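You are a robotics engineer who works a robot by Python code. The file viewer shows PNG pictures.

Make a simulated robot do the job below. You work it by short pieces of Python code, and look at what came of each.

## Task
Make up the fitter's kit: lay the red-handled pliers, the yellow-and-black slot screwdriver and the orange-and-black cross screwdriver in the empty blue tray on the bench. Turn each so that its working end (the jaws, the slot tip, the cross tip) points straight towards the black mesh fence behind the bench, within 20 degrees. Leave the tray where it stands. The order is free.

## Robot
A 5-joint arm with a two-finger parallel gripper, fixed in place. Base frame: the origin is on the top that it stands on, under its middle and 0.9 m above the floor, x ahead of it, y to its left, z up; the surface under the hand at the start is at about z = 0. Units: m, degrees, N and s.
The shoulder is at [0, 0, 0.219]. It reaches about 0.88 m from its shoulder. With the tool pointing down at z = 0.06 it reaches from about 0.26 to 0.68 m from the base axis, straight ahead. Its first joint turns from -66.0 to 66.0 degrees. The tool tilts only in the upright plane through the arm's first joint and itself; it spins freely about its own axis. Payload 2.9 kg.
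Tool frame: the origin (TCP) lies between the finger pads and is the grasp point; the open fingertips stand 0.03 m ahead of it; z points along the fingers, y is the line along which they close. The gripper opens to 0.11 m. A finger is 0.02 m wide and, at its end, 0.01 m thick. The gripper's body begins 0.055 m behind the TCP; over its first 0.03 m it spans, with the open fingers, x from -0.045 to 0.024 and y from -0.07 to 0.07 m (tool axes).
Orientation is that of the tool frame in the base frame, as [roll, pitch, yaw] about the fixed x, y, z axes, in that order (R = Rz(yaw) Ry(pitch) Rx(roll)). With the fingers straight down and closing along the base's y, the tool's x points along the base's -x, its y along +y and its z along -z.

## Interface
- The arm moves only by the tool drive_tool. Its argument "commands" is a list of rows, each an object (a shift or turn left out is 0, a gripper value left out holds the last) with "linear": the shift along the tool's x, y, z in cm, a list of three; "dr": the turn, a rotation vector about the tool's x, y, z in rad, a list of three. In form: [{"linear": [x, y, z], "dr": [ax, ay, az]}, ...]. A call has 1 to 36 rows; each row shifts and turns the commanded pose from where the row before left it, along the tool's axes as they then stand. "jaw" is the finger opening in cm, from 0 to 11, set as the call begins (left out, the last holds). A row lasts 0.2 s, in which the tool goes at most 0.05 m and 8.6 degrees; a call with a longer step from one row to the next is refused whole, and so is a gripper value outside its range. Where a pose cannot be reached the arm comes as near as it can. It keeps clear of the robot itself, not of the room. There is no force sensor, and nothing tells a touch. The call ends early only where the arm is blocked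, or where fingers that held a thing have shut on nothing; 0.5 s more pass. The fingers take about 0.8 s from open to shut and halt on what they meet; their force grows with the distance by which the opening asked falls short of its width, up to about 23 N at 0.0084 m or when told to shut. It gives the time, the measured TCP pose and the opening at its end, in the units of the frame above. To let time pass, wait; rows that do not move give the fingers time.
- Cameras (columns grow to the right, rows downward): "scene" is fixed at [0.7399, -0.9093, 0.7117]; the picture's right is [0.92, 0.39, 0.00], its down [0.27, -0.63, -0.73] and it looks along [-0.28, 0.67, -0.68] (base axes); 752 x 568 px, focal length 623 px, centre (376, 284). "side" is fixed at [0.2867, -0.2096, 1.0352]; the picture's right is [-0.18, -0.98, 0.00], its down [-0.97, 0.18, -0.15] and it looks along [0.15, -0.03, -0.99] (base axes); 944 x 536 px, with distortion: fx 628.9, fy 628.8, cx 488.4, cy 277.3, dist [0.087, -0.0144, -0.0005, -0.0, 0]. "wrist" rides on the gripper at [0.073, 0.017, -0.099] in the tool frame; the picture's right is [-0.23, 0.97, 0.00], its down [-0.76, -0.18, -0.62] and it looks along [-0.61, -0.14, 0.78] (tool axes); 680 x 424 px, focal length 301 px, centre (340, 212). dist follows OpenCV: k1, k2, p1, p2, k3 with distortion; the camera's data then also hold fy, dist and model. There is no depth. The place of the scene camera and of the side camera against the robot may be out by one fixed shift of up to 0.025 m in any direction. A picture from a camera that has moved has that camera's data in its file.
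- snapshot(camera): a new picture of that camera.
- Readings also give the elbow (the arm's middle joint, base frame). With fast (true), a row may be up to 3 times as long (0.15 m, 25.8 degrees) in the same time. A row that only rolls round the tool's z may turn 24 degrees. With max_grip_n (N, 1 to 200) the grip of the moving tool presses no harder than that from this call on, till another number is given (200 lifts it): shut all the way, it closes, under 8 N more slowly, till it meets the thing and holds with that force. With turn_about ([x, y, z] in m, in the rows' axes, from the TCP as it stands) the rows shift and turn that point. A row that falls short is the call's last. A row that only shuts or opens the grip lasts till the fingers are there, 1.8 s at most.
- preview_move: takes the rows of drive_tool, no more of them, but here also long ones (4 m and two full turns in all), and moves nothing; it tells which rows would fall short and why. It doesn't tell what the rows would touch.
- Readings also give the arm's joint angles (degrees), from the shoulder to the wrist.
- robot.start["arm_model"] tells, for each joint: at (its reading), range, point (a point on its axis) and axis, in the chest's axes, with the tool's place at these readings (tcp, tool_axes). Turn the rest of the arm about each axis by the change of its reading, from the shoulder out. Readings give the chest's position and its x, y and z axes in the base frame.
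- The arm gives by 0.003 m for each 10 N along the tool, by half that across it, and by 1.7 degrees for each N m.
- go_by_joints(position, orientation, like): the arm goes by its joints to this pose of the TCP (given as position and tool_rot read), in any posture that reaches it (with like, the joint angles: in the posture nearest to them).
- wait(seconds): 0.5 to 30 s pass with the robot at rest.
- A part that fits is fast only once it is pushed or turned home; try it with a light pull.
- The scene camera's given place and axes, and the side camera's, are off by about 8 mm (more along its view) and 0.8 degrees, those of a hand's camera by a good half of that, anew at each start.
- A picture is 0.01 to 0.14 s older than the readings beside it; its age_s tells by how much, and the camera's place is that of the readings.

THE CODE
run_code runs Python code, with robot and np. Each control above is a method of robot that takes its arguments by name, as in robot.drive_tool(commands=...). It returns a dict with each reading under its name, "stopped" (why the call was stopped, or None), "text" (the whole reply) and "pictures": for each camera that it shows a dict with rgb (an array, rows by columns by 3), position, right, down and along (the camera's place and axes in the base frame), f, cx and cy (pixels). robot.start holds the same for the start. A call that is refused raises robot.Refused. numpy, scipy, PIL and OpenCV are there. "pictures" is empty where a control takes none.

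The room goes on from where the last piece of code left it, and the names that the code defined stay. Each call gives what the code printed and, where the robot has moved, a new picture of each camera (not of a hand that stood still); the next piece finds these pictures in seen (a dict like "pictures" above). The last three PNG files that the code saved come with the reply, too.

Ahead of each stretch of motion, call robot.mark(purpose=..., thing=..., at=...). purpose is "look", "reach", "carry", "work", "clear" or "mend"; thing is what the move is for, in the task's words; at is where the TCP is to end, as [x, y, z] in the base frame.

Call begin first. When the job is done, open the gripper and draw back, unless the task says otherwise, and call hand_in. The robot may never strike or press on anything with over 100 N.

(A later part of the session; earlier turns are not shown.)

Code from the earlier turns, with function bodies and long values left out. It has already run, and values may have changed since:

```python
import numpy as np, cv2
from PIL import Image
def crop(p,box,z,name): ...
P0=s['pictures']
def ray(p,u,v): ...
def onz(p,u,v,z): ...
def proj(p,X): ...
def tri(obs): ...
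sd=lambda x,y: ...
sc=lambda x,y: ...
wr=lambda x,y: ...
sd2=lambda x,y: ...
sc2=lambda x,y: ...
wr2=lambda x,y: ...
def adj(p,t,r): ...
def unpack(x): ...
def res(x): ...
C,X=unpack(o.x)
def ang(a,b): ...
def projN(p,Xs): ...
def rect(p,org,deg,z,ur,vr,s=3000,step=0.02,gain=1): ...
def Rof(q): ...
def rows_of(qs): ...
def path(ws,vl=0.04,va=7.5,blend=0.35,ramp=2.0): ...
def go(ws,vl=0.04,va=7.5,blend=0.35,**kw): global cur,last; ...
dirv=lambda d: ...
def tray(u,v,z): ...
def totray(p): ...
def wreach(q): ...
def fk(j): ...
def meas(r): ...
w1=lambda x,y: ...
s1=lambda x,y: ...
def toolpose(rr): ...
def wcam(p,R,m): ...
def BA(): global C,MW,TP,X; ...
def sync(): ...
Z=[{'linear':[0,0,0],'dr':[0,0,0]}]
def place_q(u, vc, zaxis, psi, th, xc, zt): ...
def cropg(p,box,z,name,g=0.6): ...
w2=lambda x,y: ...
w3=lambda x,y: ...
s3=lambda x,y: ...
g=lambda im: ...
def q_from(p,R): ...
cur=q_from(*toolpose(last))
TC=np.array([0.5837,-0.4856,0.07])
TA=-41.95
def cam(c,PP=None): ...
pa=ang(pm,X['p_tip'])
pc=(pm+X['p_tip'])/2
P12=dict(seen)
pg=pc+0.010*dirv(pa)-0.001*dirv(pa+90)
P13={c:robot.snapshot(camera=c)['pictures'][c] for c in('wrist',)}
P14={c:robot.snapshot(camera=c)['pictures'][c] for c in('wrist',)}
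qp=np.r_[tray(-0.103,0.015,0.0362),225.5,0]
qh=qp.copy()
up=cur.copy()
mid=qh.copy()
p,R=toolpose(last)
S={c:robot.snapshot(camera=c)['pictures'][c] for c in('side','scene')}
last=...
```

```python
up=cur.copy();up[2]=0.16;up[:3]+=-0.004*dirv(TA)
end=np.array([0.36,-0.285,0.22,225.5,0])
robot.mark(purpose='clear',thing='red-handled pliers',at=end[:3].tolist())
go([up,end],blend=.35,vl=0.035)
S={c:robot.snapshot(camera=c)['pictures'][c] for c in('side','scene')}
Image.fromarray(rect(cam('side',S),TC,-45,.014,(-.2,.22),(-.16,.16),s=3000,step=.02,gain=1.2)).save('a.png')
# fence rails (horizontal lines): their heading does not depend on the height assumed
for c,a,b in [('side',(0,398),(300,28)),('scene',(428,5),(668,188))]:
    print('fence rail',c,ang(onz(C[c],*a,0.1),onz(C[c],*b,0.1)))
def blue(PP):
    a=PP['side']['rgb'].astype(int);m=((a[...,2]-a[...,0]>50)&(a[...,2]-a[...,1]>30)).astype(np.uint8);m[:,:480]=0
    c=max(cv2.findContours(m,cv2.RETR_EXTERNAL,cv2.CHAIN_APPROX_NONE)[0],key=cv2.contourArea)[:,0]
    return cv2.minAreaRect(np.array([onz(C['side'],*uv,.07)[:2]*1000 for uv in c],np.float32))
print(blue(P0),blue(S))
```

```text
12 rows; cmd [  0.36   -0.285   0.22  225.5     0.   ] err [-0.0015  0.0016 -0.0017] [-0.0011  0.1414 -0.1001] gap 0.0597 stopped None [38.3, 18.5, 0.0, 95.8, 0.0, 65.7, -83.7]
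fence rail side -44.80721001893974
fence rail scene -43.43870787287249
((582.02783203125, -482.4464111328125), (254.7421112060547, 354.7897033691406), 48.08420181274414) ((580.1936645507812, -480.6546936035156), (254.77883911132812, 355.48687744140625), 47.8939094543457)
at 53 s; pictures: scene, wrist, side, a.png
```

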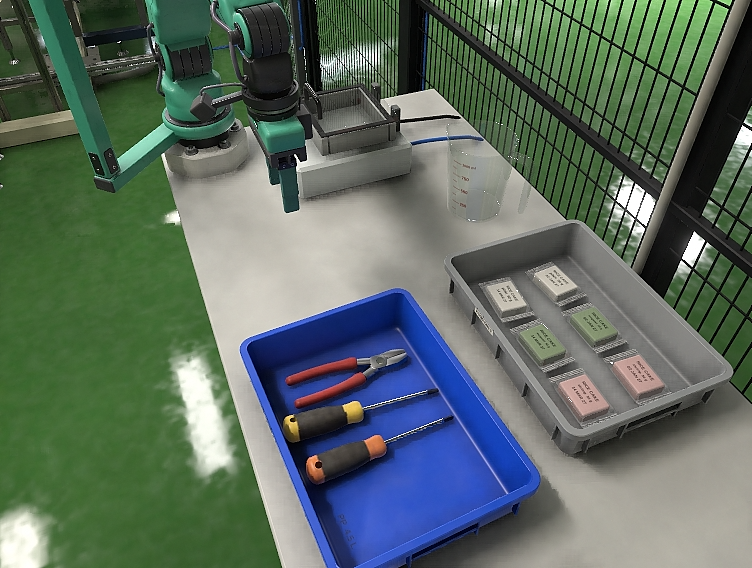

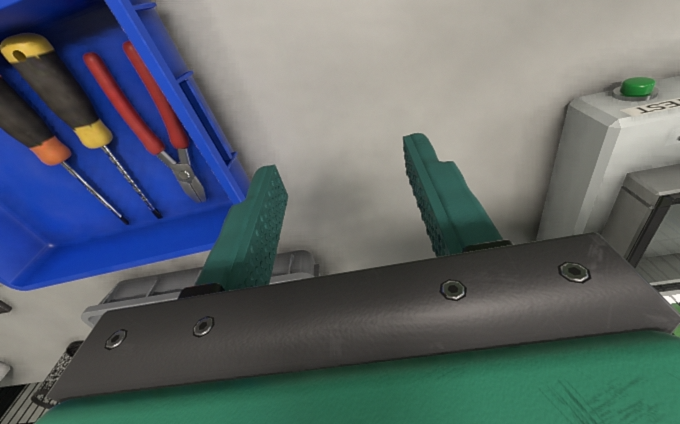

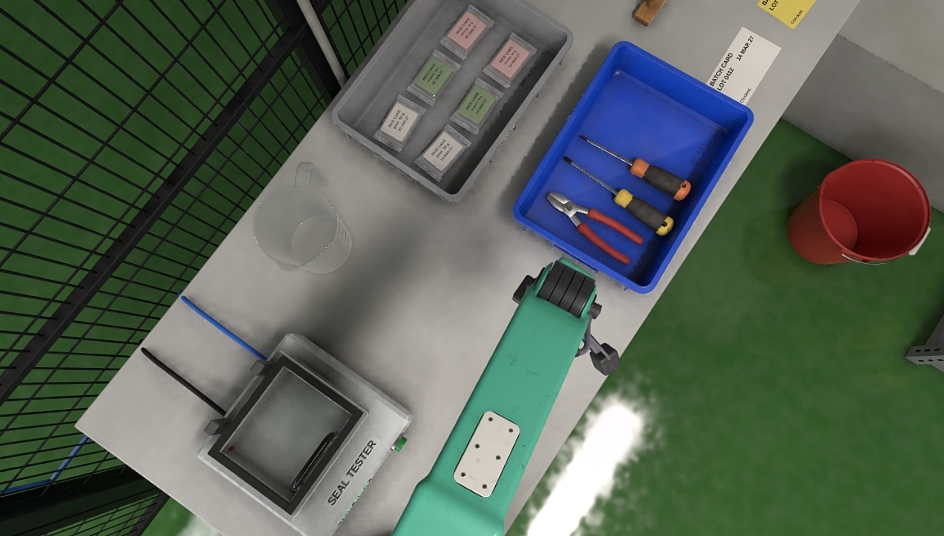

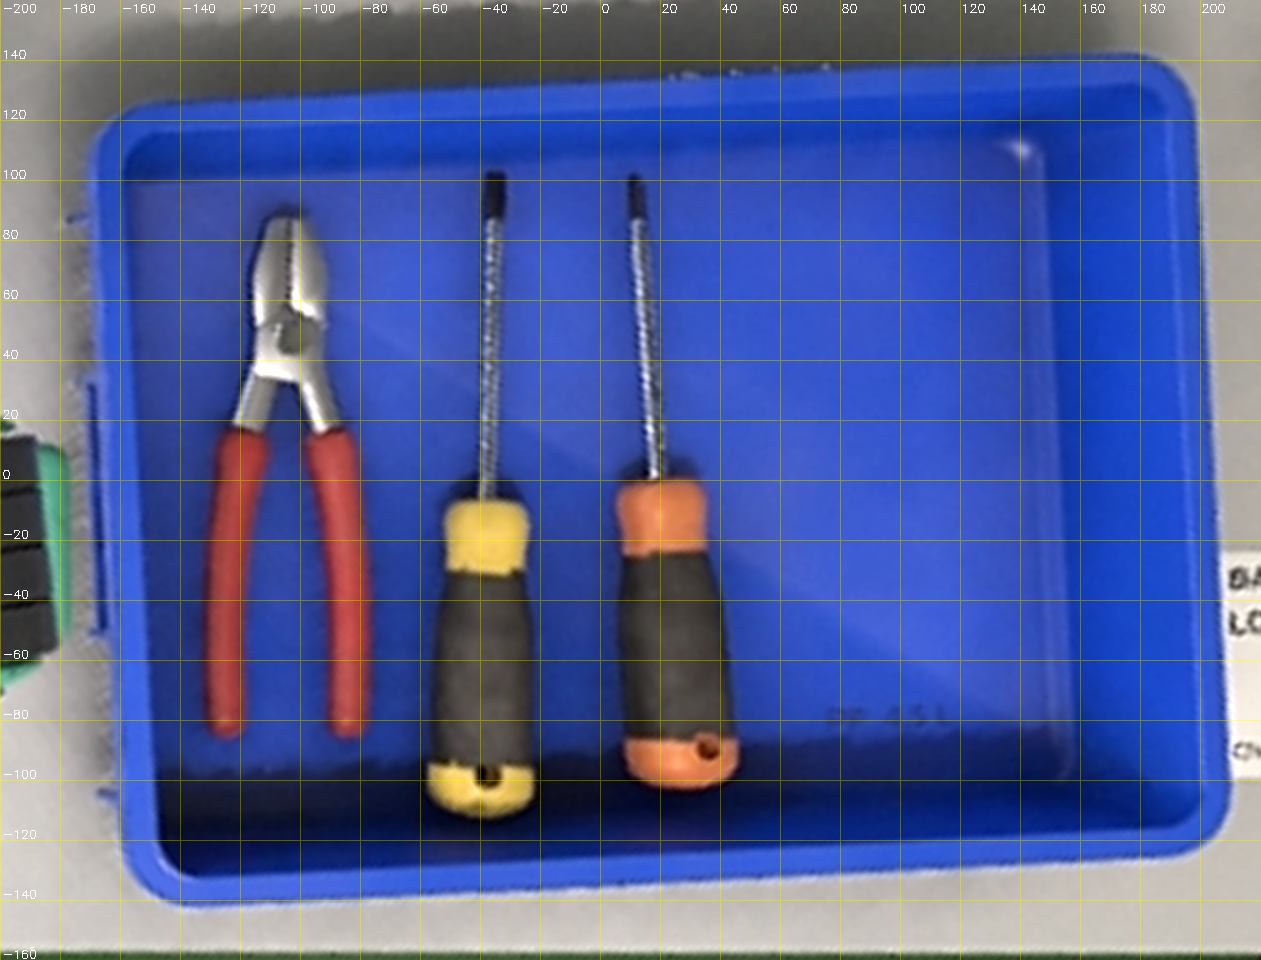

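Request:
hand_in()

```text
Handed in.
```

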